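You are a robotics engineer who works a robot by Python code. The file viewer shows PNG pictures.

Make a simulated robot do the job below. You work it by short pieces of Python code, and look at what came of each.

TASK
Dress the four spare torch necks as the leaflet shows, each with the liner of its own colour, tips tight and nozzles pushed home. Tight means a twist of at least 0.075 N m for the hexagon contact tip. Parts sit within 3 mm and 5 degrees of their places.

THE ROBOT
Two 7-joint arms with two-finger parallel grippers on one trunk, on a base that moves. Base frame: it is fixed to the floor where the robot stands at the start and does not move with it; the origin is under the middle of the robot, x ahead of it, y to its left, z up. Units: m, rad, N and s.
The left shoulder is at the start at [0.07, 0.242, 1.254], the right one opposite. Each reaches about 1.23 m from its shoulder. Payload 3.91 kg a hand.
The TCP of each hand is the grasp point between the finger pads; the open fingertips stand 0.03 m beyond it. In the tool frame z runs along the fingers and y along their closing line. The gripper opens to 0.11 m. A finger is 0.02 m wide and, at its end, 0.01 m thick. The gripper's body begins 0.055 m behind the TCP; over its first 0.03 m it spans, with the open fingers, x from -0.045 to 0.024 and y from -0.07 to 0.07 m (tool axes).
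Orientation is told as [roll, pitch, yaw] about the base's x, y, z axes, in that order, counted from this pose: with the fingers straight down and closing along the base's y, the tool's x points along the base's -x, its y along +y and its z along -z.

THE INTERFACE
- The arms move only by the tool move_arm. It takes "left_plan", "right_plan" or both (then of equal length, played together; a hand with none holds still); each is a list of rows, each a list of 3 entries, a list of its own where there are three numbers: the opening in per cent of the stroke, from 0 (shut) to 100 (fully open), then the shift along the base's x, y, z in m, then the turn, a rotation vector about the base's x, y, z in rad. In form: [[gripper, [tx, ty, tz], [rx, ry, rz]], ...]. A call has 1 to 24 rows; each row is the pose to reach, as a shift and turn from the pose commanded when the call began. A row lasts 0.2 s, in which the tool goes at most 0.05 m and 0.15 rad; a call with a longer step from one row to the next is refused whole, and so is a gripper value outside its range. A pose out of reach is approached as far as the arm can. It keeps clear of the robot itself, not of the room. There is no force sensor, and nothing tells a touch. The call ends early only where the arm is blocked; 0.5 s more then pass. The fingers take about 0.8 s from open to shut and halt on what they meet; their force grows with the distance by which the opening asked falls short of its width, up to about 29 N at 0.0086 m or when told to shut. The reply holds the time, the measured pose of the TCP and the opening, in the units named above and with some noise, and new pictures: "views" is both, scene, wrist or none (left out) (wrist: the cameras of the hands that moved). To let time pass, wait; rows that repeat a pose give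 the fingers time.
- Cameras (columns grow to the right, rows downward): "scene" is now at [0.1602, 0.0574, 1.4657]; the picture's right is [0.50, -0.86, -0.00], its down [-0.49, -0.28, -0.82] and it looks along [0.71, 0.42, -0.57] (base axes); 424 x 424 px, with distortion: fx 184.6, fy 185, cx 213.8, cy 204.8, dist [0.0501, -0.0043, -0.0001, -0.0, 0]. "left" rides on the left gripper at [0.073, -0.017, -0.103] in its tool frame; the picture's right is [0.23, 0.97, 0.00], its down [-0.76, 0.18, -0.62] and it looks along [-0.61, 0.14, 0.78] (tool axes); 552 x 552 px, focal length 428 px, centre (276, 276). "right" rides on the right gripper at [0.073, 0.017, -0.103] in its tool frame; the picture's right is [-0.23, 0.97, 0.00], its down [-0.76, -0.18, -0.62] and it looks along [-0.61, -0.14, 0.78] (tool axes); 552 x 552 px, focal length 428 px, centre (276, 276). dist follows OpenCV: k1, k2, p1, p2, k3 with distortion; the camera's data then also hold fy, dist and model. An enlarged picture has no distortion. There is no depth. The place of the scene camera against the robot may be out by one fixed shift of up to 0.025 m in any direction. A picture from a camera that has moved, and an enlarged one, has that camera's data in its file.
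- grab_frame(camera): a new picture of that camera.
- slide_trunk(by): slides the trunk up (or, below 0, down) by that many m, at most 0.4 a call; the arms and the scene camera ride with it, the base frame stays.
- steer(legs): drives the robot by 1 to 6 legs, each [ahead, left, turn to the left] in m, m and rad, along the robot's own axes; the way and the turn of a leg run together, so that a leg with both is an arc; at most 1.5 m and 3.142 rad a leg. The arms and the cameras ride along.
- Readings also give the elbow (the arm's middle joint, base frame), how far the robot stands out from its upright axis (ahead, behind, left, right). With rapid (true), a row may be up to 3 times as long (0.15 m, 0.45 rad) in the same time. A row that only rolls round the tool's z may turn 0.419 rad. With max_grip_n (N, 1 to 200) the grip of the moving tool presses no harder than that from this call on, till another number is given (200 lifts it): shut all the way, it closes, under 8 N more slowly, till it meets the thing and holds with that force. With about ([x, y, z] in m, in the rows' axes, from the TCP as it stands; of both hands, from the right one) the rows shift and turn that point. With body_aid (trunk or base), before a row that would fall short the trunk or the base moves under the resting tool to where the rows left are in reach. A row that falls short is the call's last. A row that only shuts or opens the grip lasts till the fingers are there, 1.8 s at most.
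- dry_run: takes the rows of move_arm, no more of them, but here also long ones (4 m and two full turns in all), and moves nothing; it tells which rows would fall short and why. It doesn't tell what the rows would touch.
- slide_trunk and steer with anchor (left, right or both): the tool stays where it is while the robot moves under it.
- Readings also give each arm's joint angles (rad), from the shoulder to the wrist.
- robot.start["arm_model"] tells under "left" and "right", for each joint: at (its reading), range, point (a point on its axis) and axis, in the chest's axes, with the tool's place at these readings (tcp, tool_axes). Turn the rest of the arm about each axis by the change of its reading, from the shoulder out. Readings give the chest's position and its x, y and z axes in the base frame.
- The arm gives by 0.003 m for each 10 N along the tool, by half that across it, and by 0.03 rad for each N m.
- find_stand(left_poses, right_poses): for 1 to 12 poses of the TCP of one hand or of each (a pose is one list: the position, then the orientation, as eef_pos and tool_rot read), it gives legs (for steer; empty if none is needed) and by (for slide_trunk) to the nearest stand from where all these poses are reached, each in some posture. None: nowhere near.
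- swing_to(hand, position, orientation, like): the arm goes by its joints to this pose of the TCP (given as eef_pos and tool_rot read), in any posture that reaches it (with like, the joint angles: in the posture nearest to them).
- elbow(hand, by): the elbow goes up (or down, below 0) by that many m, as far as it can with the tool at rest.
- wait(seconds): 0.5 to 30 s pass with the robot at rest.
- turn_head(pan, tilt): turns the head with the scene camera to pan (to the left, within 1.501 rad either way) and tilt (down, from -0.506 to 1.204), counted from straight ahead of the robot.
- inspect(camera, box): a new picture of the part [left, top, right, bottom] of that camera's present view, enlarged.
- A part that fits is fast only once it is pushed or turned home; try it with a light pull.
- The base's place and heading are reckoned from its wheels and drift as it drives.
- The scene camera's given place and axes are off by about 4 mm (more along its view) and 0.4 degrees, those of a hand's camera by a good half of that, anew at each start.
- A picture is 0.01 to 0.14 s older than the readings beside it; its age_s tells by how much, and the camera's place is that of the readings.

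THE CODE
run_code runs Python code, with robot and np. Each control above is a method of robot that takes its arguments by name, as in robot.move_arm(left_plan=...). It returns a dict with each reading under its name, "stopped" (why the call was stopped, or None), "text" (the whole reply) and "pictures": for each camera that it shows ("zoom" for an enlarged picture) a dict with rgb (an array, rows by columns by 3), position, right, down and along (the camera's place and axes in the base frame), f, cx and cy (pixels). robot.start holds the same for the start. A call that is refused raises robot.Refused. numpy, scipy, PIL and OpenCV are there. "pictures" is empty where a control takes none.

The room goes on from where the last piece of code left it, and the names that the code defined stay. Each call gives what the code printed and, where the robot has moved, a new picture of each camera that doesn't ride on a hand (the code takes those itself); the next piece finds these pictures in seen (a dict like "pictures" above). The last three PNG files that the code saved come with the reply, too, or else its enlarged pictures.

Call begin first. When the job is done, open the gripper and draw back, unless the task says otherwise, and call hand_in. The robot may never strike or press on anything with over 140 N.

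Request:
begin()

```text
The code runs in /workdir/runs/start0.
time: 0.0
left_eef_pos: [0.4477, 0.6479, 1.258]
left_tool_rot: [-0.003, -0.001, -0.001]
left_gripper_width: 0.1101
left_joint angles: [1.831, -0.192, 1.361, 2.108, -1.915, -1.66, -1.958]
left_elbow: [0.5878, 0.1757, 1.3977]
right_eef_pos: [0.6373, 0.0738, 1.2201]
right_tool_rot: [-0.001, 0.0, 0.0]
right_gripper_width: 0.11
right_joint angles: [1.456, 0.321, -1.121, 1.922, -1.543, 1.997, -1.562]
right_elbow: [0.5923, -0.3827, 1.2105]
trunk travel left (down, up): [-0.699, 0.241]
robot x, y, heading: [0.0043, -0.0007, -0.0]
stands out: [0.7, 0.27, 0.719, 0.465]
chest position: [0.0129, 0.0004, 1.2533]
chest axes: [[0.9999, 0.0, -0.0102], [0.0, 1.0, -0.0012], [0.0102, 0.0012, 0.9999]]
head pan, tilt: [0.529, 0.593]
at 0 s; pictures: scene
```

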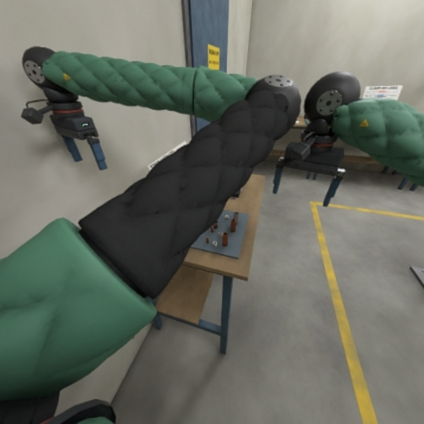

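```python
import json
from PIL import Image
for k,v in robot.start.items():
    if k not in('pictures','text'): print(k, v)
def save(p,name):
    Image.fromarray(np.asarray(p['rgb']).astype(np.uint8)).save(name)
for c in ['left','right']:
    r=robot.grab_frame(camera=c)
    p=r['pictures'][c]
    save(p,c+'.png')
    print({k:v for k,v in p.items() if k!='rgb'})
print(r['text'])
```

```text
stopped None
time 0.0
left_eef_pos [0.4477, 0.6479, 1.258]
left_tool_rot [-0.003, -0.001, -0.001]
left_gripper_width 0.1101
left_joint angles [1.831, -0.192, 1.361, 2.108, -1.915, -1.66, -1.958]
left_elbow [0.5878, 0.1757, 1.3977]
right_eef_pos [0.6373, 0.0738, 1.2201]
right_tool_rot [-0.001, 0.0, 0.0]
right_gripper_width 0.11
right_joint angles [1.456, 0.321, -1.121, 1.922, -1.543, 1.997, -1.562]
right_elbow [0.5923, -0.3827, 1.2105]
trunk travel left (down, up) [-0.699, 0.241]
robot x, y, heading [0.0043, -0.0007, -0.0]
stands out [0.7, 0.27, 0.719, 0.465]
chest position [0.0129, 0.0004, 1.2533]
chest axes [[0.9999, 0.0, -0.0102], [0.0, 1.0, -0.0012], [0.0102, 0.0012, 0.9999]]
head pan, tilt [0.529, 0.593]
arm_model {'left': {'at': [1.83068, -0.19268, 1.36101, 2.10853, -1.9148, -1.65928, -1.95861], 'range': [[-1.15192, 2.96706], [-0.40143, 2.56563], [-2.56563, 2.56563], [0.03491, 2.51327], [-2.86234, 2.86234], [-2.00713, 2.00713], [-3.00197, 3.00197]], 'point': [[0.0573, 0.1544, 0.0015], [0.0573, 0.241, 0.0016], [0.2107, 0.2099, 0.0441], [0.5734, 0.1729, 0.1524], [0.5457, 0.3324, 0.1787], [0.4177, 0.6455, 0.2066], [0.4188, 0.6456, 0.1516]], 'axis': [[0.0, -1.0, -0.0012], [-0.2667, -0.0012, 0.9638], [-0.9459, 0.1918, -0.2616], [-0.2993, -0.2054, 0.9318], [0.3772, -0.9225, -0.0822], [0.926, 0.377, 0.0187], [-0.0196, -0.0013, 0.9998]], 'slides': [False, False, False, False, False, False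, False], 'tcp': [0.4214, 0.6458, 0.0167], 'tool_axes': [[-0.9998, 0.0013, -0.0196], [0.0012, 1.0, 0.0014], [0.0196, 0.0013, -0.9998]]}, 'right': {'at': [1.45595, 0.32184, -1.11998, 1.92213, -1.54217, 1.99701, -1.5619], 'range': [[-1.15192, 2.96706], [-0.40143, 2.56563], [-2.56563, 2.56563], [0.03491, 2.51327], [-2.86234, 2.86234], [-2.00713, 2.00713], [-3.00197, 3.00197]], 'point': [[0.0573, -0.1574, 0.0012], [0.0573, -0.244, 0.0011], [0.2103, -0.2953, -0.0151], [0.5797, -0.3833, -0.0378], [0.6142, -0.238, 0.0301], [0.6087, 0.0709, 0.1707], [0.6098, 0.071, 0.1157]], 'axis': [[0.0, -1.0, -0.0012], [-0.1045, 0.0012, -0.9945], [0.9435, -0.3161, -0.0996], [-0.0429, -0.4144, 0.9091], [-0.0161, 0.9101, 0.4141], [-0.9998, -0.0088, -0.0197], [0.0196, 0.0011, -0.9998]], 'slides': [False, False, False, False, False, False, False], 'tcp': [0.6125, 0.0711, -0.0193], 'tool_axes': [[-0.9998, 0.0001, -0.0196], [0.0001, 1.0, 0.0011], [0.0196, 0.0011, -0.9998]]}}
{'position': array([0.3751, 0.6307, 1.3608]), 'right': array([-0.2251,  0.9743, -0.0015]), 'down': array([0.7627, 0.1771, 0.6221]), 'along': array([ 0.6063,  0.1389, -0.7829]), 'f': 428.2, 'cx': 276.0, 'cy': 276.0, 'age_s': 0.053}
{'position': array([0.563 , 0.0911, 1.3219]), 'right': array([ 0.2267,  0.9739, -0.0033]), 'down': array([ 0.7626, -0.1754,  0.6227]), 'along': array([ 0.6059, -0.1437, -0.7825]), 'f': 428.2, 'cx': 276.0, 'cy': 276.0, 'age_s': 0.025}
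taken
at 0 s; pictures: left.png, right.png
```

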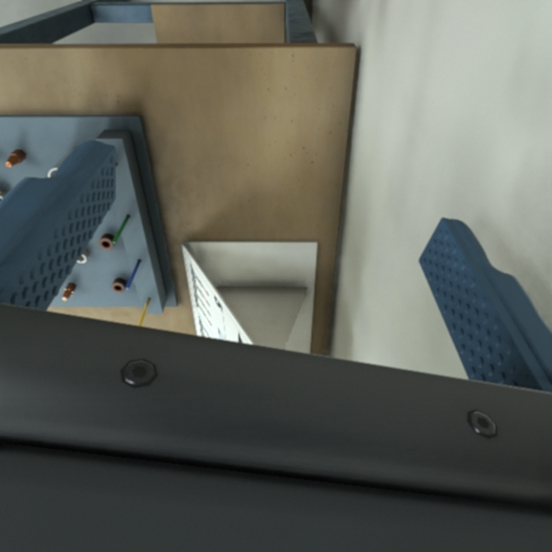

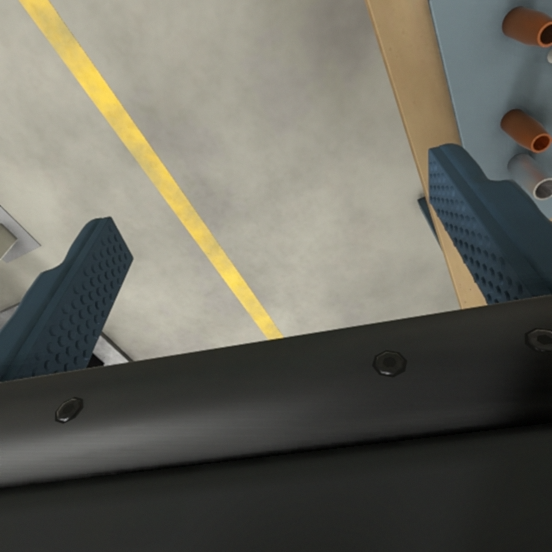

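```python
ims=[]
for pan,tilt in [(0,0.6),(-1.2,0.6),(1.3,0.7)]:
    r=robot.turn_head(pan=pan,tilt=tilt)
    p=r['pictures']['scene']; ims.append(p['rgb'])
    print({k:v for k,v in p.items() if k!='rgb'})
Image.fromarray(np.hstack(ims)).save('look.png')
print(r['text'])
```

```text
{'position': array([0.175 , 0.0016, 1.4648]), 'right': array([-9.0e-04, -1.0e+00,  1.2e-03]), 'down': array([-5.733e-01, -5.000e-04, -8.193e-01]), 'along': array([ 0.8193, -0.0014, -0.5733]), 'f': 184.6, 'cx': 213.8, 'cy': 204.8, 'fy': 185.0, 'dist': array([ 0.0501, -0.0043, -0.0001, -0.    ,  0.    ]), 'model': 'radial', 'age_s': 0.025}
{'position': array([ 0.1048, -0.1009,  1.4657]), 'right': array([-0.932 , -0.3623,  0.0099]), 'down': array([-0.2131,  0.5257, -0.8236]), 'along': array([ 0.2932, -0.7697, -0.5671]), 'f': 184.6, 'cx': 213.8, 'cy': 204.8, 'fy': 185.0, 'dist': array([ 0.0501, -0.0043, -0.0001, -0.    ,  0.    ]), 'model': 'radial', 'age_s': 0.031}
{'position': array([0.0929, 0.1029, 1.4549]), 'right': array([ 0.9634, -0.2679, -0.0095]), 'down': array([-0.1802, -0.6209, -0.7629]), 'along': array([ 0.1985,  0.7367, -0.6465]), 'f': 184.6, 'cx': 213.8, 'cy': 204.8, 'fy': 185.0, 'dist': array([ 0.0501, -0.0043, -0.0001, -0.    ,  0.    ]), 'model': 'radial', 'age_s': 0.043}
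time: 5.8
left_eef_pos: [0.4471, 0.6478, 1.2572]
left_tool_rot: [-0.003, 0.001, -0.001]
left_gripper_width: 0.1101
left_joint angles: [1.831, -0.194, 1.361, 2.108, -1.916, -1.66, -1.958]
left_elbow: [0.5885, 0.1729, 1.3959]
right_eef_pos: [0.637, 0.0731, 1.2196]
right_tool_rot: [-0.001, 0.002, 0.0]
right_gripper_width: 0.11
right_joint angles: [1.456, 0.323, -1.121, 1.923, -1.541, 1.998, -1.562]
right_elbow: [0.5923, -0.3827, 1.2105]
trunk travel left (down, up): [-0.699, 0.241]
robot x, y, heading: [0.0043, -0.0007, -0.0]
stands out: [0.7, 0.27, 0.718, 0.466]
chest position: [0.0129, 0.0004, 1.2533]
chest axes: [[0.9999, 0.0, -0.0101], [0.0, 1.0, -0.0012], [0.0101, 0.0012, 0.9999]]
head pan, tilt: [1.3, 0.7]
at 6 s; pictures: scene, look.png
```

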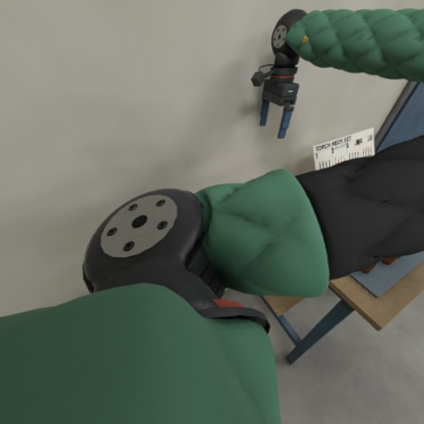

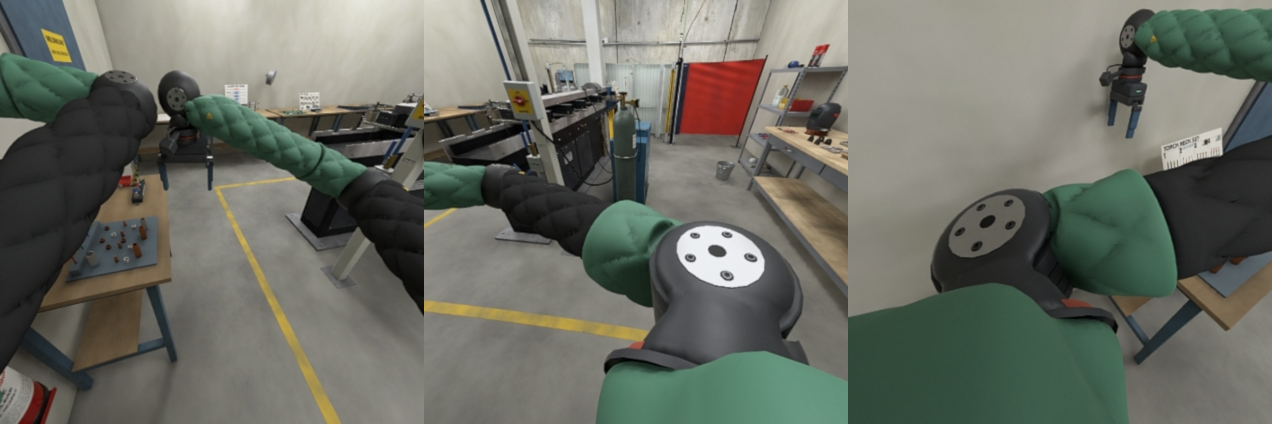

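```python
r=robot.turn_head(pan=0.2,tilt=0.6)
z=robot.inspect(camera='scene',box=[70,150,230,310])
p=z['pictures']['zoom'];print({k:v for k,v in p.items() if k!='rgb'}, p['rgb'].shape)
save(p,'z1.png')
```

```text
{'position': array([0.1728, 0.0237, 1.4649]), 'right': array([ 1.996e-01, -9.799e-01, -9.000e-04]), 'down': array([-0.5616, -0.1137, -0.8196]), 'along': array([ 0.803 ,  0.1641, -0.573 ]), 'f': 496.0, 'cx': 378.1, 'cy': 146.1, 'age_s': 0.045} (424, 424, 3)
at 8 s; pictures: scene, z1.png
```

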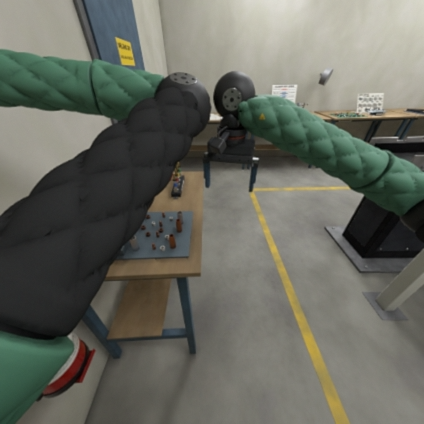

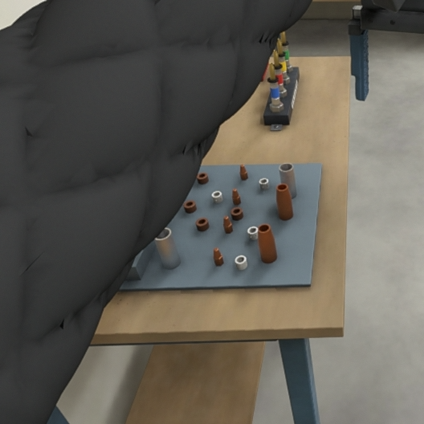

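```python
import cv2
from scipy.spatial.transform import Rotation as Rot
np.set_printoptions(precision=4,suppress=True,linewidth=150)
def ray(p,u,v):
    fy=p.get('fy',p['f'])
    if 'dist' in p and p['dist'] is not None:
        K=np.array([[p['f'],0,p['cx']],[0,fy,p['cy']],[0,0,1.]])
        x,y=cv2.undistortPoints(np.array([[[u,v]]],float),K,np.array(p['dist'],float))[0,0]
    else:
        x=(u-p['cx'])/p['f'];y=(v-p['cy'])/fy
    d=x*np.array(p['right'])+y*np.array(p['down'])+np.array(p['along'])
    return np.array(p['position']),d/np.linalg.norm(d)
def onz(p,u,v,z):
    o,d=ray(p,u,v);return o+d*(z-o[2])/d[2]
def proj(p,X):
    d=np.array(X)-p['position'];x=d@p['right']/(d@p['along']);y=d@p['down']/(d@p['along'])
    if 'dist' in p and p['dist'] is not None:
        k=p['dist'];r2=x*x+y*y;s=1+k[0]*r2+k[1]*r2*r2;x*=s;y*=s
    return np.array([p['cx']+p['f']*x,p['cy']+p.get('fy',p['f'])*y])
def tri(obs):
    A=np.zeros((3,3));b=np.zeros(3);L=[]
    for p,u,v in obs:
        o,d=ray(p,u,v);M=np.eye(3)-np.outer(d,d);A+=M;b+=M@o;L.append((o,M))
    X=np.linalg.solve(A,b)
    return X,[float(np.linalg.norm(M@(X-o))) for o,M in L]
s=seen['scene']
print(onz(s,192,352,0),onz(s,118,356,0),onz(s,88,424,0))
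for zz in (0.7,0.75,0.8,0.85):
    print(zz,onz(p,343,328,zz),onz(p,350,57,zz),onz(p,277,125,zz),onz(p,310,285,zz))
print(onz(s,378,318,0),onz(s,360,272,0),onz(s,253,190,0),onz(s,340,420,0))
```

```text
[ 0.5925  0.2527 -0.    ] [0.4883 0.7024 0.    ] [0.2262 0.6791 0.    ]
0.7 [0.6832 0.1916 0.7   ] [1.7765 0.455  0.7   ] [1.2907 0.5479 0.7   ] [0.7622 0.278  0.7   ]
0.75 [0.6499 0.1806 0.75  ] [1.6717 0.4268 0.75  ] [1.2176 0.5136 0.75  ] [0.7237 0.2614 0.75  ]
0.8 [0.6165 0.1697 0.8   ] [1.5669 0.3986 0.8   ] [1.1445 0.4794 0.8   ] [0.6852 0.2448 0.8   ]
0.85 [0.5831 0.1587 0.85  ] [1.462  0.3704 0.85  ] [1.0715 0.4451 0.85  ] [0.6466 0.2282 0.85  ]
[ 1.07   -0.9978  0.    ] [ 1.4621 -1.0418  0.    ] [ 2.7405 -0.0755  0.    ] [ 0.4919 -0.5624  0.    ]
at 8 s; pictures: none, as the robot has not moved
```

```python
r=robot.steer(legs=[[0.1,-0.45,0],[0,0,0.235]])
print(r['text'])
```

```text
time: 11.8
left_eef_pos: [0.3855, 0.2848, 1.2578]
left_tool_rot: [-0.003, 0.002, 0.236]
left_gripper_width: 0.1101
left_joint angles: [1.831, -0.192, 1.361, 2.108, -1.916, -1.66, -1.958]
left_elbow: [0.6306, -0.144, 1.3976]
right_eef_pos: [0.7041, -0.2303, 1.2194]
right_tool_rot: [-0.002, 0.003, 0.234]
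right_gripper_width: 0.11
right_joint angles: [1.456, 0.321, -1.121, 1.922, -1.541, 1.998, -1.562]
right_elbow: [0.7646, -0.6847, 1.209]
trunk travel left (down, up): [-0.699, 0.241]
robot x, y, heading: [0.1025, -0.4521, 0.232]
stands out: [0.7, 0.27, 0.72, 0.464]
chest position: [0.1144, -0.4452, 1.2534]
chest axes: [[0.9726, 0.2322, -0.0102], [-0.2322, 0.9727, -0.0021], [0.0094, 0.0044, 0.9999]]
head pan, tilt: [0.201, 0.6]
at 12 s; pictures: scene
```

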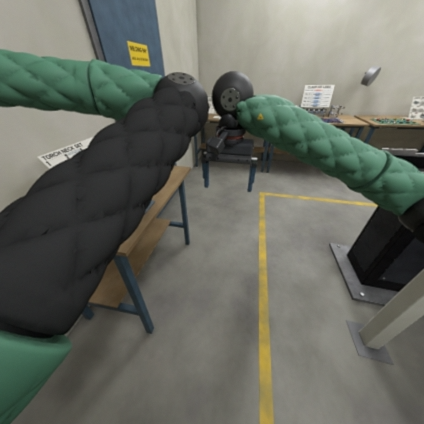

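```python
AM=robot.start['arm_model']
R0=np.diag([-1.,1,-1])
def rpy2R(r): return Rot.from_euler('xyz',r).as_matrix()@R0
def R2rpy(R): return Rot.from_matrix(R@R0.T).as_euler('xyz')
def rv(v): return Rot.from_rotvec(v).as_matrix()
def fk_chest(h,q,full=False):
    m=AM[h];R=np.eye(3);t=np.zeros(3);pts=[];axs=[]
    for i in range(7):
        a=np.array(m['axis'][i]);a=a/np.linalg.norm(a);pt=np.array(m['point'][i])
        pts.append(R@pt+t);axs.append(R@a)
        Ri=rv(a*(q[i]-m['at'][i]));ti=pt-Ri@pt
        t=R@ti+t;R=R@Ri
    P=R@np.array(m['tcp'])+t;RR=R@np.array(m['tool_axes']).T
    return (P,RR,np.array(pts),np.array(axs)) if full else (P,RR)
S=r
def chest(): return np.array(S['chest position']),np.array(S['chest axes']).T
def fk(h,q):
    c,C=chest();P,R,pts,axs=fk_chest(h,q,True);return c+C@P,C@R,pts@C.T+c
from scipy.optimize import least_squares
def ik(h,P,R,q0,w=0.01,cc=None):
    c,C=cc if cc else chest();Pc=C.T@(np.array(P)-c);Rc=C.T@R
    rg=np.array(AM[h]['range']);q0=np.clip(q0,rg[:,0]+0.031,rg[:,1]-0.031)
    def f(q):
        p_,R_=fk_chest(h,q)
        return np.r_[(p_-Pc)*3,Rot.from_matrix(R_@Rc.T).as_rotvec(),w*(q-q0)]
    s=least_squares(f,q0,bounds=(rg[:,0]+0.03,rg[:,1]-0.03))
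    return s.x,np.linalg.norm(s.fun[:6])
for h in('left','right'):
    P,R,pts=fk(h,r[h+'_joint angles']);print(P,R2rpy(R),r[h+'_eef_pos'],r[h+'_tool_rot'])
q=r['right_joint angles']
for sg in ([1,1,1,1,1,1,1],[1,1,1,1,1,1,-1],[1,1,1,1,-1,-1,1],[1,1,1,1,1,-1,1],[1,1,1,1,-1,1,1],[1,1,1,1,-1,1,-1],[1,1,1,1,1,-1,-1]):
    P,R,pts,_=fk_chest('left',np.array(q)*sg,True);print(sg,P,R2rpy(R),pts[3])
```

```text
[0.3742 0.281  1.2646] [-0.0019 -0.0088  0.234 ] [0.3855, 0.2848, 1.2578] [-0.003, 0.002, 0.236]
[ 0.6929 -0.2337  1.2273] [-0.0029 -0.008   0.2357] [0.7041, -0.2303, 1.2194] [-0.002, 0.003, 0.234]
[1, 1, 1, 1, 1, 1, 1] [ 0.612  -0.0742 -0.0197] [ 0.0032 -0.0184 -0.0013] [ 0.5797  0.38   -0.0367]
[1, 1, 1, 1, 1, 1, -1] [ 0.6121 -0.0743 -0.0197] [-0.0035  0.0183  3.1227] [ 0.5797  0.38   -0.0367]
[1, 1, 1, 1, -1, -1, 1] [ 0.6223 -0.0743 -0.0193] [-0.0016  0.0727 -3.1183] [ 0.5797  0.38   -0.0367]
[1, 1, 1, 1, 1, -1, 1] [0.6076 0.068  0.2954] [ 2.2907 -0.025  -0.0159] [ 0.5797  0.38   -0.0367]
[1, 1, 1, 1, -1, 1, 1] [0.5974 0.068  0.2949] [-2.2898  0.0792 -3.1329] [ 0.5797  0.38   -0.0367]
[1, 1, 1, 1, -1, 1, -1] [0.5973 0.068  0.2949] [ 2.2891 -0.066   0.0203] [ 0.5797  0.38   -0.0367]
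[1, 1, 1, 1, 1, -1, -1] [0.6077 0.068  0.2953] [-2.2904  0.0118  3.1373] [ 0.5797  0.38   -0.0367]
at 12 s; pictures: none, as the robot has not moved
```

```python
def upd(r):
    global S
    if 'chest position' in r: S=r
    if r.get('stopped'): print('STOPPED:',r['stopped'])
    return r
def loc(v):
    x,y,th=S['robot x, y, heading'];return np.array([x,y,0])+rv([0,0,th])@np.array(v)
th=S['robot x, y, heading'][2]
P=loc([0.5,0.33,1.25])
q,e=ik('left',P,rpy2R([0,0,th]),np.array(r['right_joint angles']));print(q,e,fk('left',q)[2][3])
r=upd(robot.swing_to(hand='left',position=P.tolist(),orientation=[0,0,th],like=q.tolist()))
print(r['text'])
```

```text
[ 1.3745  1.191  -0.8877  2.3387 -1.261   1.9771 -1.9572] 0.00014130275823413097 [0.2212 0.3334 1.2323]
Traceback (most recent call last):
  File "code7", line 12, in <module>
    r=upd(robot.swing_to(hand='left',position=P.tolist(),orientation=[0,0,th],like=q.tolist()))
          ~~~~~~~~~~~~~~^^^^^^^^^^^^^^^^^^^^^^^^^^^^^^^^^^^^^^^^^^^^^^^^^^^^^^^^^^^^^^^^^^^^^^
Refused: it found no way there; nothing moved
at 12 s; pictures: scene
```

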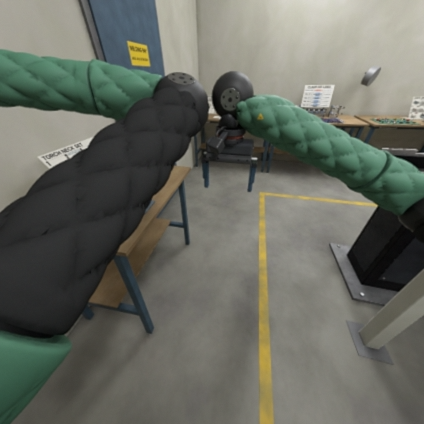

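```python
P=loc([0.6,0.35,1.2])
q,e=ik('left',P,rpy2R([0,0,th]),np.array([1.5,1.0,-1.0,2.0,1.6,-1.8,1.3]));print(q,e,fk('left',q)[2][3])
try:
    r=upd(robot.swing_to(hand='left',position=P.tolist(),orientation=[0,0,th],like=q.tolist()))
    print(r['text'])
except robot.Refused as ex: print(ex)
```

```text
[ 1.3907  1.1574 -1.0659  2.1589  1.702  -1.8934  1.0022] 4.293172436682926e-05 [0.2417 0.3286 1.2271]
it found no way there; nothing moved
at 12 s; pictures: scene
```

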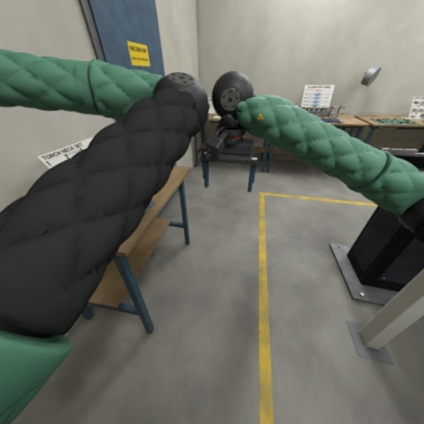

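```python
q0=np.array(S['left_joint angles'])
P=loc([0.62,0.3,1.15])
q1,e=ik('left',P,rpy2R([0,0,th]),np.array(S['right_joint angles']));print(q1,e)
for t in np.linspace(0,1,11):
    q=q0+(q1-q0)*t;P_,R_,pts,_=fk_chest('left',q,True);print(round(t,1),P_,R_[:,2],pts[3],pts[5])
```

```text
[ 1.2771  1.048  -1.0364  2.1539 -1.5408  1.883  -2.0723] 0.00011621843057650196
0.0 [0.4212 0.6459 0.0168] [ 0.019   0.0002 -0.9998] [0.5734 0.1733 0.1526] [0.4176 0.6458 0.2067]
0.1 [0.3153 0.7476 0.119 ] [-0.175   0.4921 -0.8527] [0.5831 0.2375 0.1329] [0.3485 0.6541 0.2809]
0.2 [0.2078 0.7758 0.268 ] [-0.4668  0.7666 -0.4409] [0.585  0.2998 0.1105] [0.2965 0.6302 0.3516]
0.3 [0.1378 0.7146 0.4336] [-0.6966  0.7087  0.1114] [0.5793 0.3596 0.0862] [0.2701 0.58   0.4124]
0.4 [0.138  0.577  0.5714] [-0.7157  0.34    0.6101] [0.5666 0.4167 0.0609] [0.2739 0.5125 0.4555]
0.5 [0.2176 0.4027 0.6371] [-0.4735 -0.1876  0.8606] [0.5469 0.4709 0.0353] [0.3075 0.4384 0.4737]
0.6 [0.3545 0.2439 0.6034] [-0.0573 -0.658   0.7508] [0.5206 0.5221 0.0103] [0.3653 0.3689 0.4608]
0.7 [0.5028 0.1455 0.4727] [ 0.3431 -0.8865  0.3104] [ 0.4875  0.5704 -0.0131] [0.4376 0.3139 0.4138]
0.8 [0.6118 0.1295 0.2782] [ 0.5292 -0.7978 -0.2889] [ 0.4476  0.6153 -0.034 ] [0.5113 0.281  0.3331]
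0.9 [0.648  0.189  0.0717] [ 0.3996 -0.4503 -0.7984] [ 0.4012  0.6566 -0.051 ] [0.5721 0.2744 0.2234]
1.0 [ 0.6086  0.2948 -0.0966] [ 0.0101  0.0021 -0.9999] [ 0.3483  0.6936 -0.0628] [0.6066 0.2944 0.0933]
at 12 s; pictures: none, as the robot has not moved
```

```python
for t in (0.2,0.4,0.6,0.8,1.0):
    q=q0+(q1-q0)*t;P_,R_,pts=fk('left',q)
    try:
        r=upd(robot.swing_to(hand='left',position=P_.tolist(),orientation=R2rpy(R_).tolist(),like=q.tolist()))
        print(t,r['time'],r['left_joint angles'],q)
    except robot.Refused as ex: print(t,ex);break
print(r['text'])
```

```text
0.2 14.4 [1.817, 0.005, 0.934, 2.129, -1.897, -0.848, -1.977] [ 1.7202  0.056   0.8815  2.1172 -1.841  -0.9514 -1.9809]
0.4 17.7 [1.923, -0.145, 0.73, 2.135, -1.553, 0.353, -2.478] [ 1.6095  0.304   0.4021  2.1264 -1.7659 -0.2428 -2.0037]
0.6 it found no way there; nothing moved
time: 17.7
left_eef_pos: [0.1186, 0.1498, 1.8227]
left_tool_rot: [2.239, -0.114, 1.267]
left_gripper_width: 0.1101
left_joint angles: [1.923, -0.145, 0.73, 2.135, -1.553, 0.353, -2.478]
left_elbow: [0.608, -0.1369, 1.4667]
right_eef_pos: [0.7038, -0.2322, 1.2206]
right_tool_rot: [-0.001, 0.003, 0.234]
right_gripper_width: 0.11
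right_joint angles: [1.454, 0.323, -1.121, 1.922, -1.543, 1.997, -1.564]
right_elbow: [0.7648, -0.6855, 1.2097]
trunk travel left (down, up): [-0.699, 0.241]
robot x, y, heading: [0.1025, -0.4522, 0.232]
stands out: [0.7, 0.27, 0.623, 0.466]
chest position: [0.113, -0.4472, 1.254]
chest axes: [[0.9728, 0.2315, -0.0094], [-0.2315, 0.9728, -0.0008], [0.009, 0.003, 1.0]]
head pan, tilt: [0.201, 0.6]
at 18 s; pictures: scene
```

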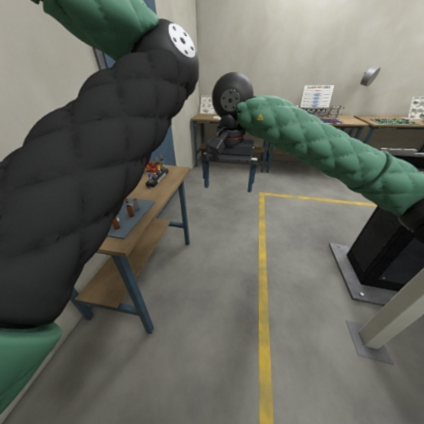

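```python
def try_swing(h,q):
    P_,R_,pts=fk(h,q)
    try:
        r=upd(robot.swing_to(hand=h,position=P_.tolist(),orientation=R2rpy(R_).tolist(),like=list(map(float,q))))
        print(r['time'],r[h+'_joint angles'],q,r[h+'_elbow']);return True
    except robot.Refused as ex: print(ex);return False
for it in range(6):
    qa=np.array(S['left_joint angles'])
    if np.abs(qa-q1).max()<0.5: break
    for t in (1.0,0.75,0.5,0.3,0.15):
        if try_swing('left',qa+(q1-qa)*t): break
    else: break
    if t==1.0: break
print(S['text'])
```

```text
26.3 [1.272, 1.047, -1.009, 2.18, -1.527, 1.901, -2.044] [ 1.2771  1.048  -1.0364  2.1539 -1.5408  1.883  -2.0723] [0.2928, 0.309, 1.1843]
time: 26.3
left_eef_pos: [0.6372, -0.0206, 1.1516]
left_tool_rot: [-0.004, 0.001, 0.234]
left_gripper_width: 0.1101
left_joint angles: [1.272, 1.047, -1.009, 2.18, -1.527, 1.901, -2.044]
left_elbow: [0.2928, 0.309, 1.1843]
right_eef_pos: [0.7037, -0.2319, 1.2206]
right_tool_rot: [-0.001, 0.003, 0.234]
right_gripper_width: 0.11
right_joint angles: [1.454, 0.326, -1.119, 1.923, -1.541, 1.998, -1.564]
right_elbow: [0.7667, -0.6867, 1.2107]
trunk travel left (down, up): [-0.699, 0.241]
robot x, y, heading: [0.1025, -0.4522, 0.232]
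stands out: [0.7, 0.27, 0.791, 0.466]
chest position: [0.1133, -0.4447, 1.2513]
chest axes: [[0.9728, 0.2315, -0.0095], [-0.2315, 0.9728, -0.0028], [0.0086, 0.005, 1.0]]
head pan, tilt: [0.201, 0.6]
at 26 s; pictures: scene
```

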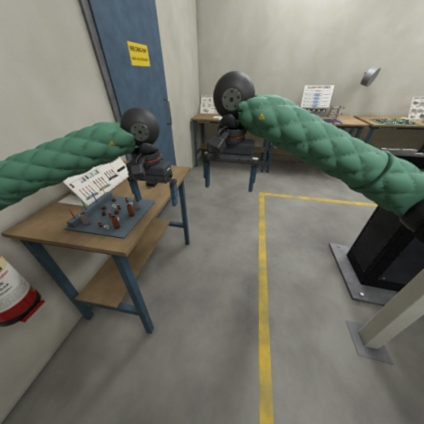

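```python
z=robot.inspect(camera='scene',box=[0,120,210,330]);p2=z['pictures']['zoom'];save(p2,'z1.png')
s=seen['scene']
print(tri([(p,343,328),(s,127,253)]),tri([(p,350,57),(s,191,167)]))
r=upd(robot.slide_trunk(by=0.1));print(r['left_eef_pos'],r['right_eef_pos'])
```

```text
(array([0.582 , 0.158 , 0.8565]), [0.0027589699634384297, 0.002758969963438544]) (array([1.4503, 0.3672, 0.8582]), [0.0023284251760502463, 0.0023284251760500013])
[0.6356, -0.0185, 1.2519] [0.7058, -0.2309, 1.3192]
at 28 s; pictures: scene, z1.png
```

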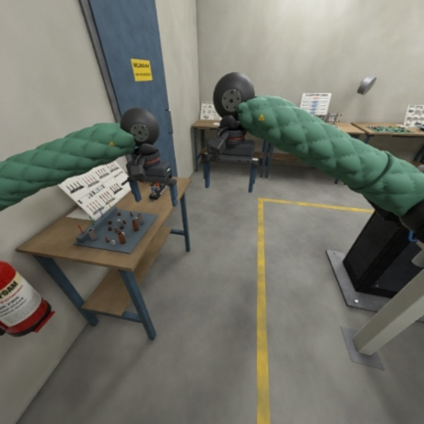

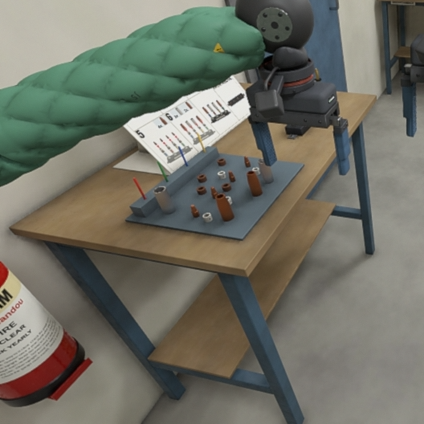

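```python
print(onz(p2,12,228,0.857))
r=upd(robot.steer(legs=[[1.02,0,0],[0,0,1.574]]))
r=upd(robot.turn_head(pan=0,tilt=0.75))
print(r['text'])
```

```text
[0.4475 0.7467 0.857 ]
time: 44.2
left_eef_pos: [0.6577, 0.3125, 1.2519]
left_tool_rot: [-0.001, 0.002, 1.828]
left_gripper_width: 0.1101
left_joint angles: [1.269, 1.047, -1.004, 2.183, -1.529, 1.902, -2.042]
left_elbow: [0.3376, -0.0375, 1.2837]
right_eef_pos: [0.8679, 0.3864, 1.3204]
right_tool_rot: [-0.001, 0.003, 1.826]
right_gripper_width: 0.11
right_joint angles: [1.454, 0.326, -1.119, 1.927, -1.541, 1.997, -1.562]
right_elbow: [1.324, 0.4562, 1.3085]
trunk travel left (down, up): [-0.799, 0.141]
robot x, y, heading: [1.1035, -0.2139, 1.826]
stands out: [0.7, 0.27, 0.792, 0.466]
chest position: [1.0936, -0.2011, 1.3524]
chest axes: [[-0.2527, 0.9675, -0.0095], [-0.9675, -0.2527, -0.0027], [-0.0051, 0.0085, 1.0]]
head pan, tilt: [0.0, 0.75]
at 44 s; pictures: scene
```

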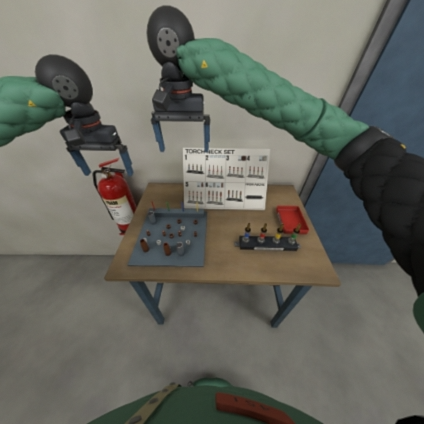

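```python
def zoom(cam,box,name=None,scale=2):
    p=robot.inspect(camera=cam,box=[int(b) for b in box])['pictures']['zoom']
    if name:
        im=Image.fromarray(np.asarray(p['rgb']).astype(np.uint8))
        if scale!=1: im=im.resize((im.width*scale,im.height*scale),Image.LANCZOS)
        im.save(name)
    return p
pl=zoom('scene',[178,132,274,228],'z1.png')
pt=zoom('scene',[122,190,212,280],'z2.png')
pr=zoom('scene',[228,190,318,280],'z3.png')
```

```text
at 44 s; pictures: z1.png, z2.png, z3.png
```

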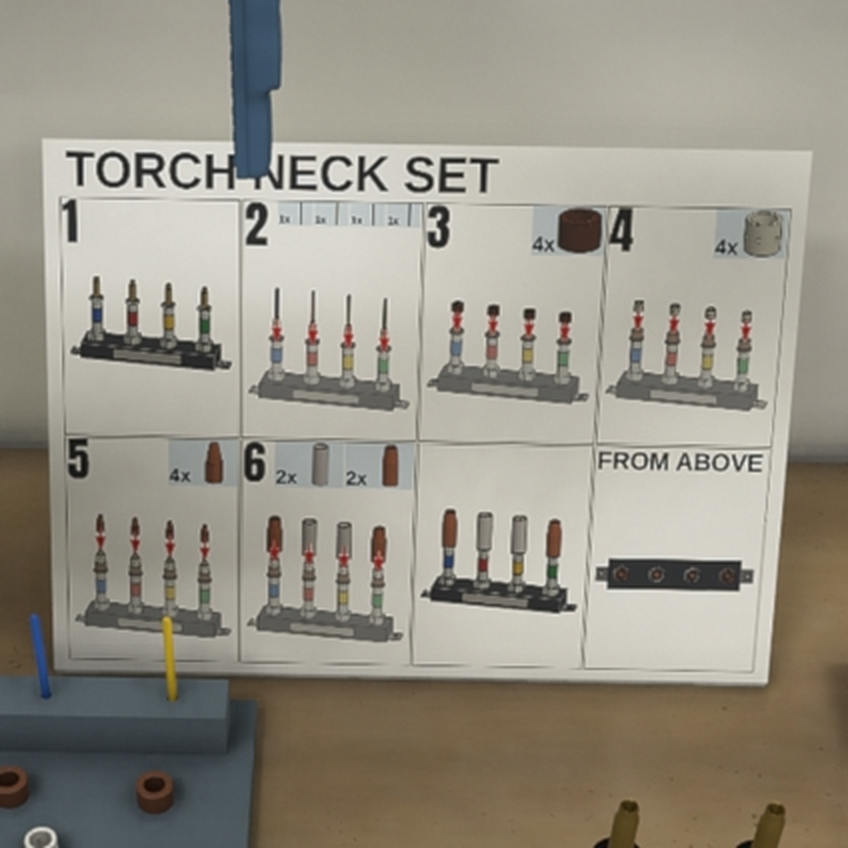

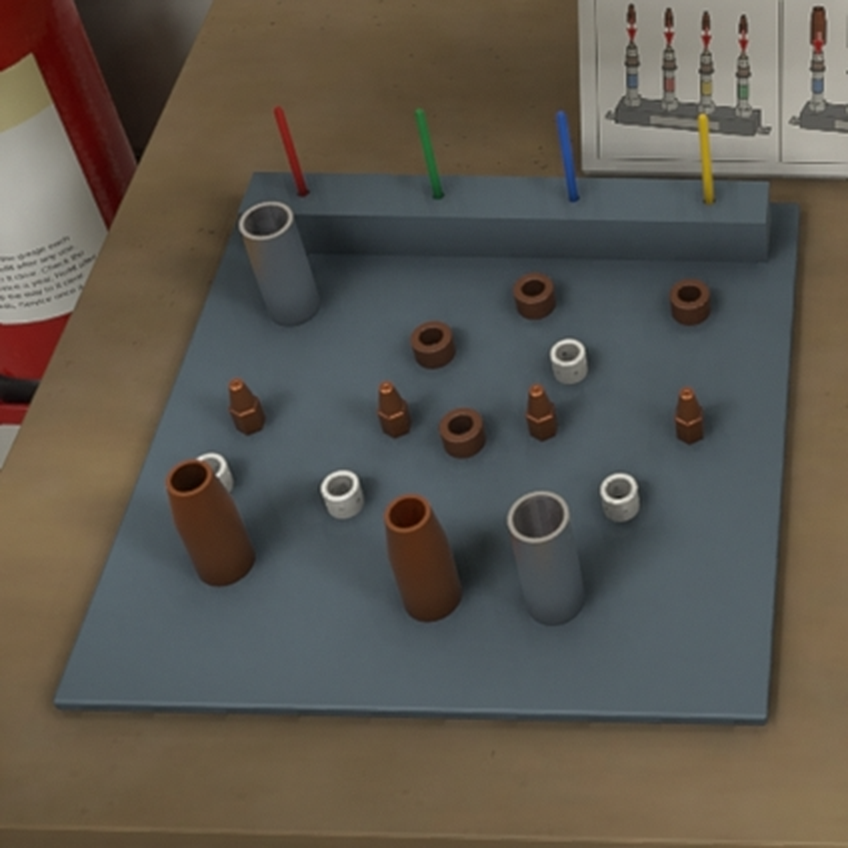

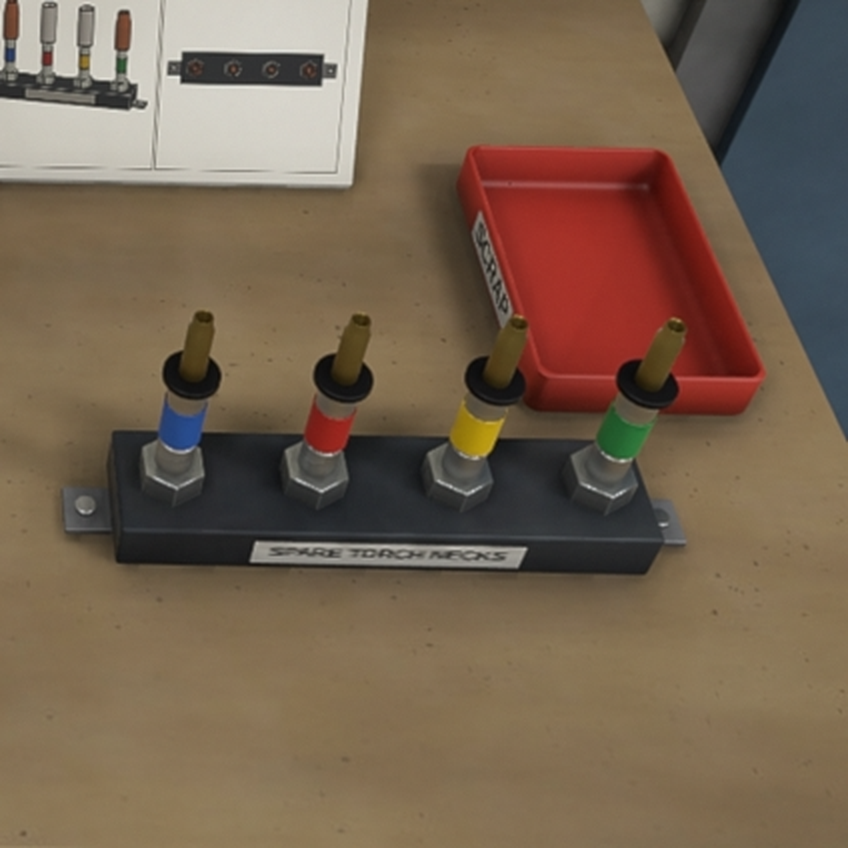

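```python
TH=1.826;O=np.array([1.1035,-0.2139,0]);RW=rv([0,0,TH])
def W(P): return RW.T@(np.array(P)-O)
def B(P): return O+RW@np.array(P)
def wcam(p):
    q=dict(p);q['position']=W(p['position'])
    for k in('right','down','along'): q[k]=RW.T@np.array(p[k])
    return q
def meas(h,r=None):
    r=r or S
    return W(r[h+'_eef_pos']),RW.T@rpy2R(r[h+'_tool_rot'])
def Rw(yaw=0,pitch=0,roll=0): return rpy2R([roll,pitch,yaw])
_zoom=zoom
def zoom(cam,box,name=None,scale=2): return wcam(_zoom(cam,box,name,scale))
def grab(cam,name=None):
    r=robot.grab_frame(camera=cam);p=wcam(r['pictures'][cam])
    if name: save(p,name)
    return p
wl,wt,wr=wcam(pl),wcam(pt),wcam(pr)
for n,(u,v) in dict(tray_fl=(56,705),tray_fr=(768,718),tray_br=(800,205)).items(): print(n,onz(wt,u/2,v/2,0.862))
for n,(u,v) in dict(rack_fl=(117,562),rack_fr=(648,573),leaf_br=(352,186),scrap=(750,413)).items(): print(n,onz(wr,u/2,v/2,0.857))
print('leaf_bl',onz(wl,55/2,672/2,0.857))
print(meas('left'),meas('right'))
print(robot.grab_frame(camera='right').keys())
```

```text
tray_fl [0.5426 0.3476 0.862 ]
tray_fr [0.5374 0.0455 0.862 ]
tray_br [0.8399 0.0403 0.862 ]
rack_fl [ 0.6174 -0.1081  0.857 ]
rack_fr [ 0.6123 -0.3493  0.857 ]
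leaf_br [ 0.8607 -0.2639  0.857 ]
scrap [ 0.7034 -0.4288  0.857 ]
leaf_bl [0.8694 0.1628 0.857 ]
(array([0.6219, 0.2985, 1.2519]), array([[-1.   , -0.002, -0.002],
       [-0.002,  1.   , -0.001],
       [ 0.002, -0.001, -1.   ]])) (array([0.6403, 0.0764, 1.3204]), array([[-1.   , -0.   , -0.003],
       [ 0.   ,  1.   , -0.001],
       [ 0.003, -0.001, -1.   ]]))
dict_keys(['stopped', 'text', 'taken', 'pictures'])
at 44 s; pictures: none, as the robot has not moved
```

```python
CMD={h:list(meas(h)) for h in('left','right')}
CMD['left'][1]=Rw(0.002);CMD['right'][1]=Rw(0)
GR={'left':100.,'right':100.}
def pct(w): return float(np.clip(w/0.11*100,0,100))
def rows_to(h,wps,step=0.04,rstep=0.12):
    # wps: list of (P,R,grip%) in work frame -> absolute list of poses
    P0,R0_=CMD[h];g0=GR[h];out=[]
    for P,R,g in wps:
        P=P0 if P is None else np.array(P,float);R=R0_ if R is None else R;g=g0 if g is None else g
        w=Rot.from_matrix(R@R0_.T).as_rotvec()
        n=int(max(1,np.ceil(np.linalg.norm(P-P0)/step-1e-6),np.ceil(np.linalg.norm(w)/rstep-1e-6)))
        for i in range(1,n+1): out.append((P0+(P-P0)*i/n,rv(w*i/n)@R0_,g))
        P0,R0_,g0=P,R,g
    return out
def play(h,poses,**kw):
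    r=None
    for k in range(0,len(poses),24):
        ch=poses[k:k+24];P0,R0_=CMD[h]
        plan=[[float(g),(RW@(P-P0)).tolist(),(RW@Rot.from_matrix(R@R0_.T).as_rotvec()).tolist()] for P,R,g in ch]
        r=upd(robot.move_arm(**{h+'_plan':plan},**kw))
        CMD[h]=[ch[-1][0].copy(),ch[-1][1].copy()];GR[h]=ch[-1][2]
        Pm,Rm=meas(h)
        if r['stopped'] or np.linalg.norm(Pm-CMD[h][0])>0.012:
            print('!! off',Pm,CMD[h][0],r['stopped']);print(r['text']);CMD[h]=[Pm,Rm];raise RuntimeError('move fell short')
    return r
def go(h,P=None,R=None,g=None,step=0.04,rstep=0.12,hold=0,**kw):
    ps=rows_to(h,[(P,R,g)],step,rstep);ps+= [ps[-1]]*hold
    return play(h,ps,**kw)
def st(h):
    P,R=meas(h);print(h,'t',S['time'],'P',P,'err_mm',(P-CMD[h][0])*1000,'rpy',R2rpy(R),'w',S[h+'_gripper_width'],'q',S[h+'_joint angles'])
go('right',[0.72,-0.05,1.25],Rw(0,-0.3));st('right')
go('right',[0.76,-0.05,1.19]);st('right')
p=grab('right','r.png')
```

```text
right t 46.3 P [ 0.7178 -0.0517  1.2506] err_mm [-2.1974 -1.6776  0.6   ] rpy [ 0.    -0.298  0.005] w 0.11 q [1.599, 0.641, -1.426, 2.03, -1.78, 1.646, -1.778]
right t 47.2 P [ 0.7586 -0.0515  1.1898] err_mm [-1.4228 -1.4639 -0.2   ] rpy [-0.002 -0.295  0.003] w 0.11 q [1.536, 0.625, -1.47, 1.951, -1.862, 1.58, -1.833]
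at 47 s; pictures: scene, r.png
```

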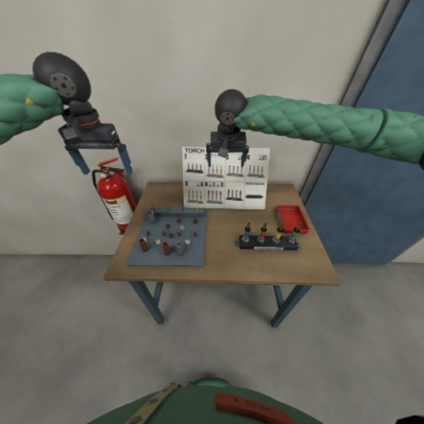

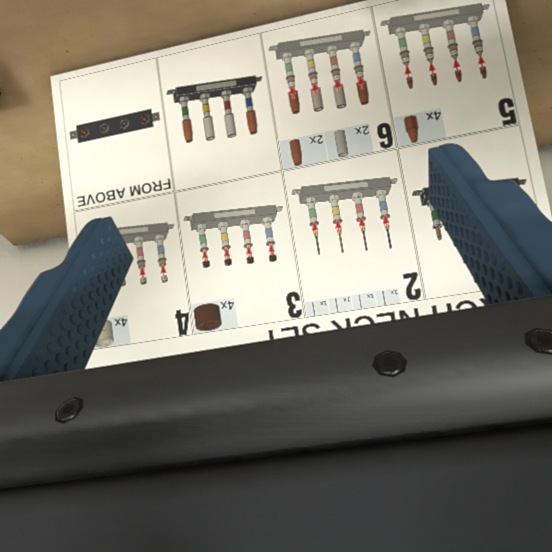

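```python
def zs(cam,box,name,rot=True,scale=1.6):
    p=zoom(cam,box);im=Image.fromarray(np.asarray(p['rgb']).astype(np.uint8))
    if rot: im=im.rotate(180)
    im=im.resize((int(im.width*scale),int(im.height*scale)),Image.LANCZOS);im.save(name);return p
zs('right',[170,160,430,345],'z1.png',scale=2)
zs('right',[255,0,520,180],'z2.png',scale=2)
zs('right',[50,30,290,210],'z3.png',scale=2)
```

```text
at 47 s; pictures: z1.png, z2.png, z3.png
```

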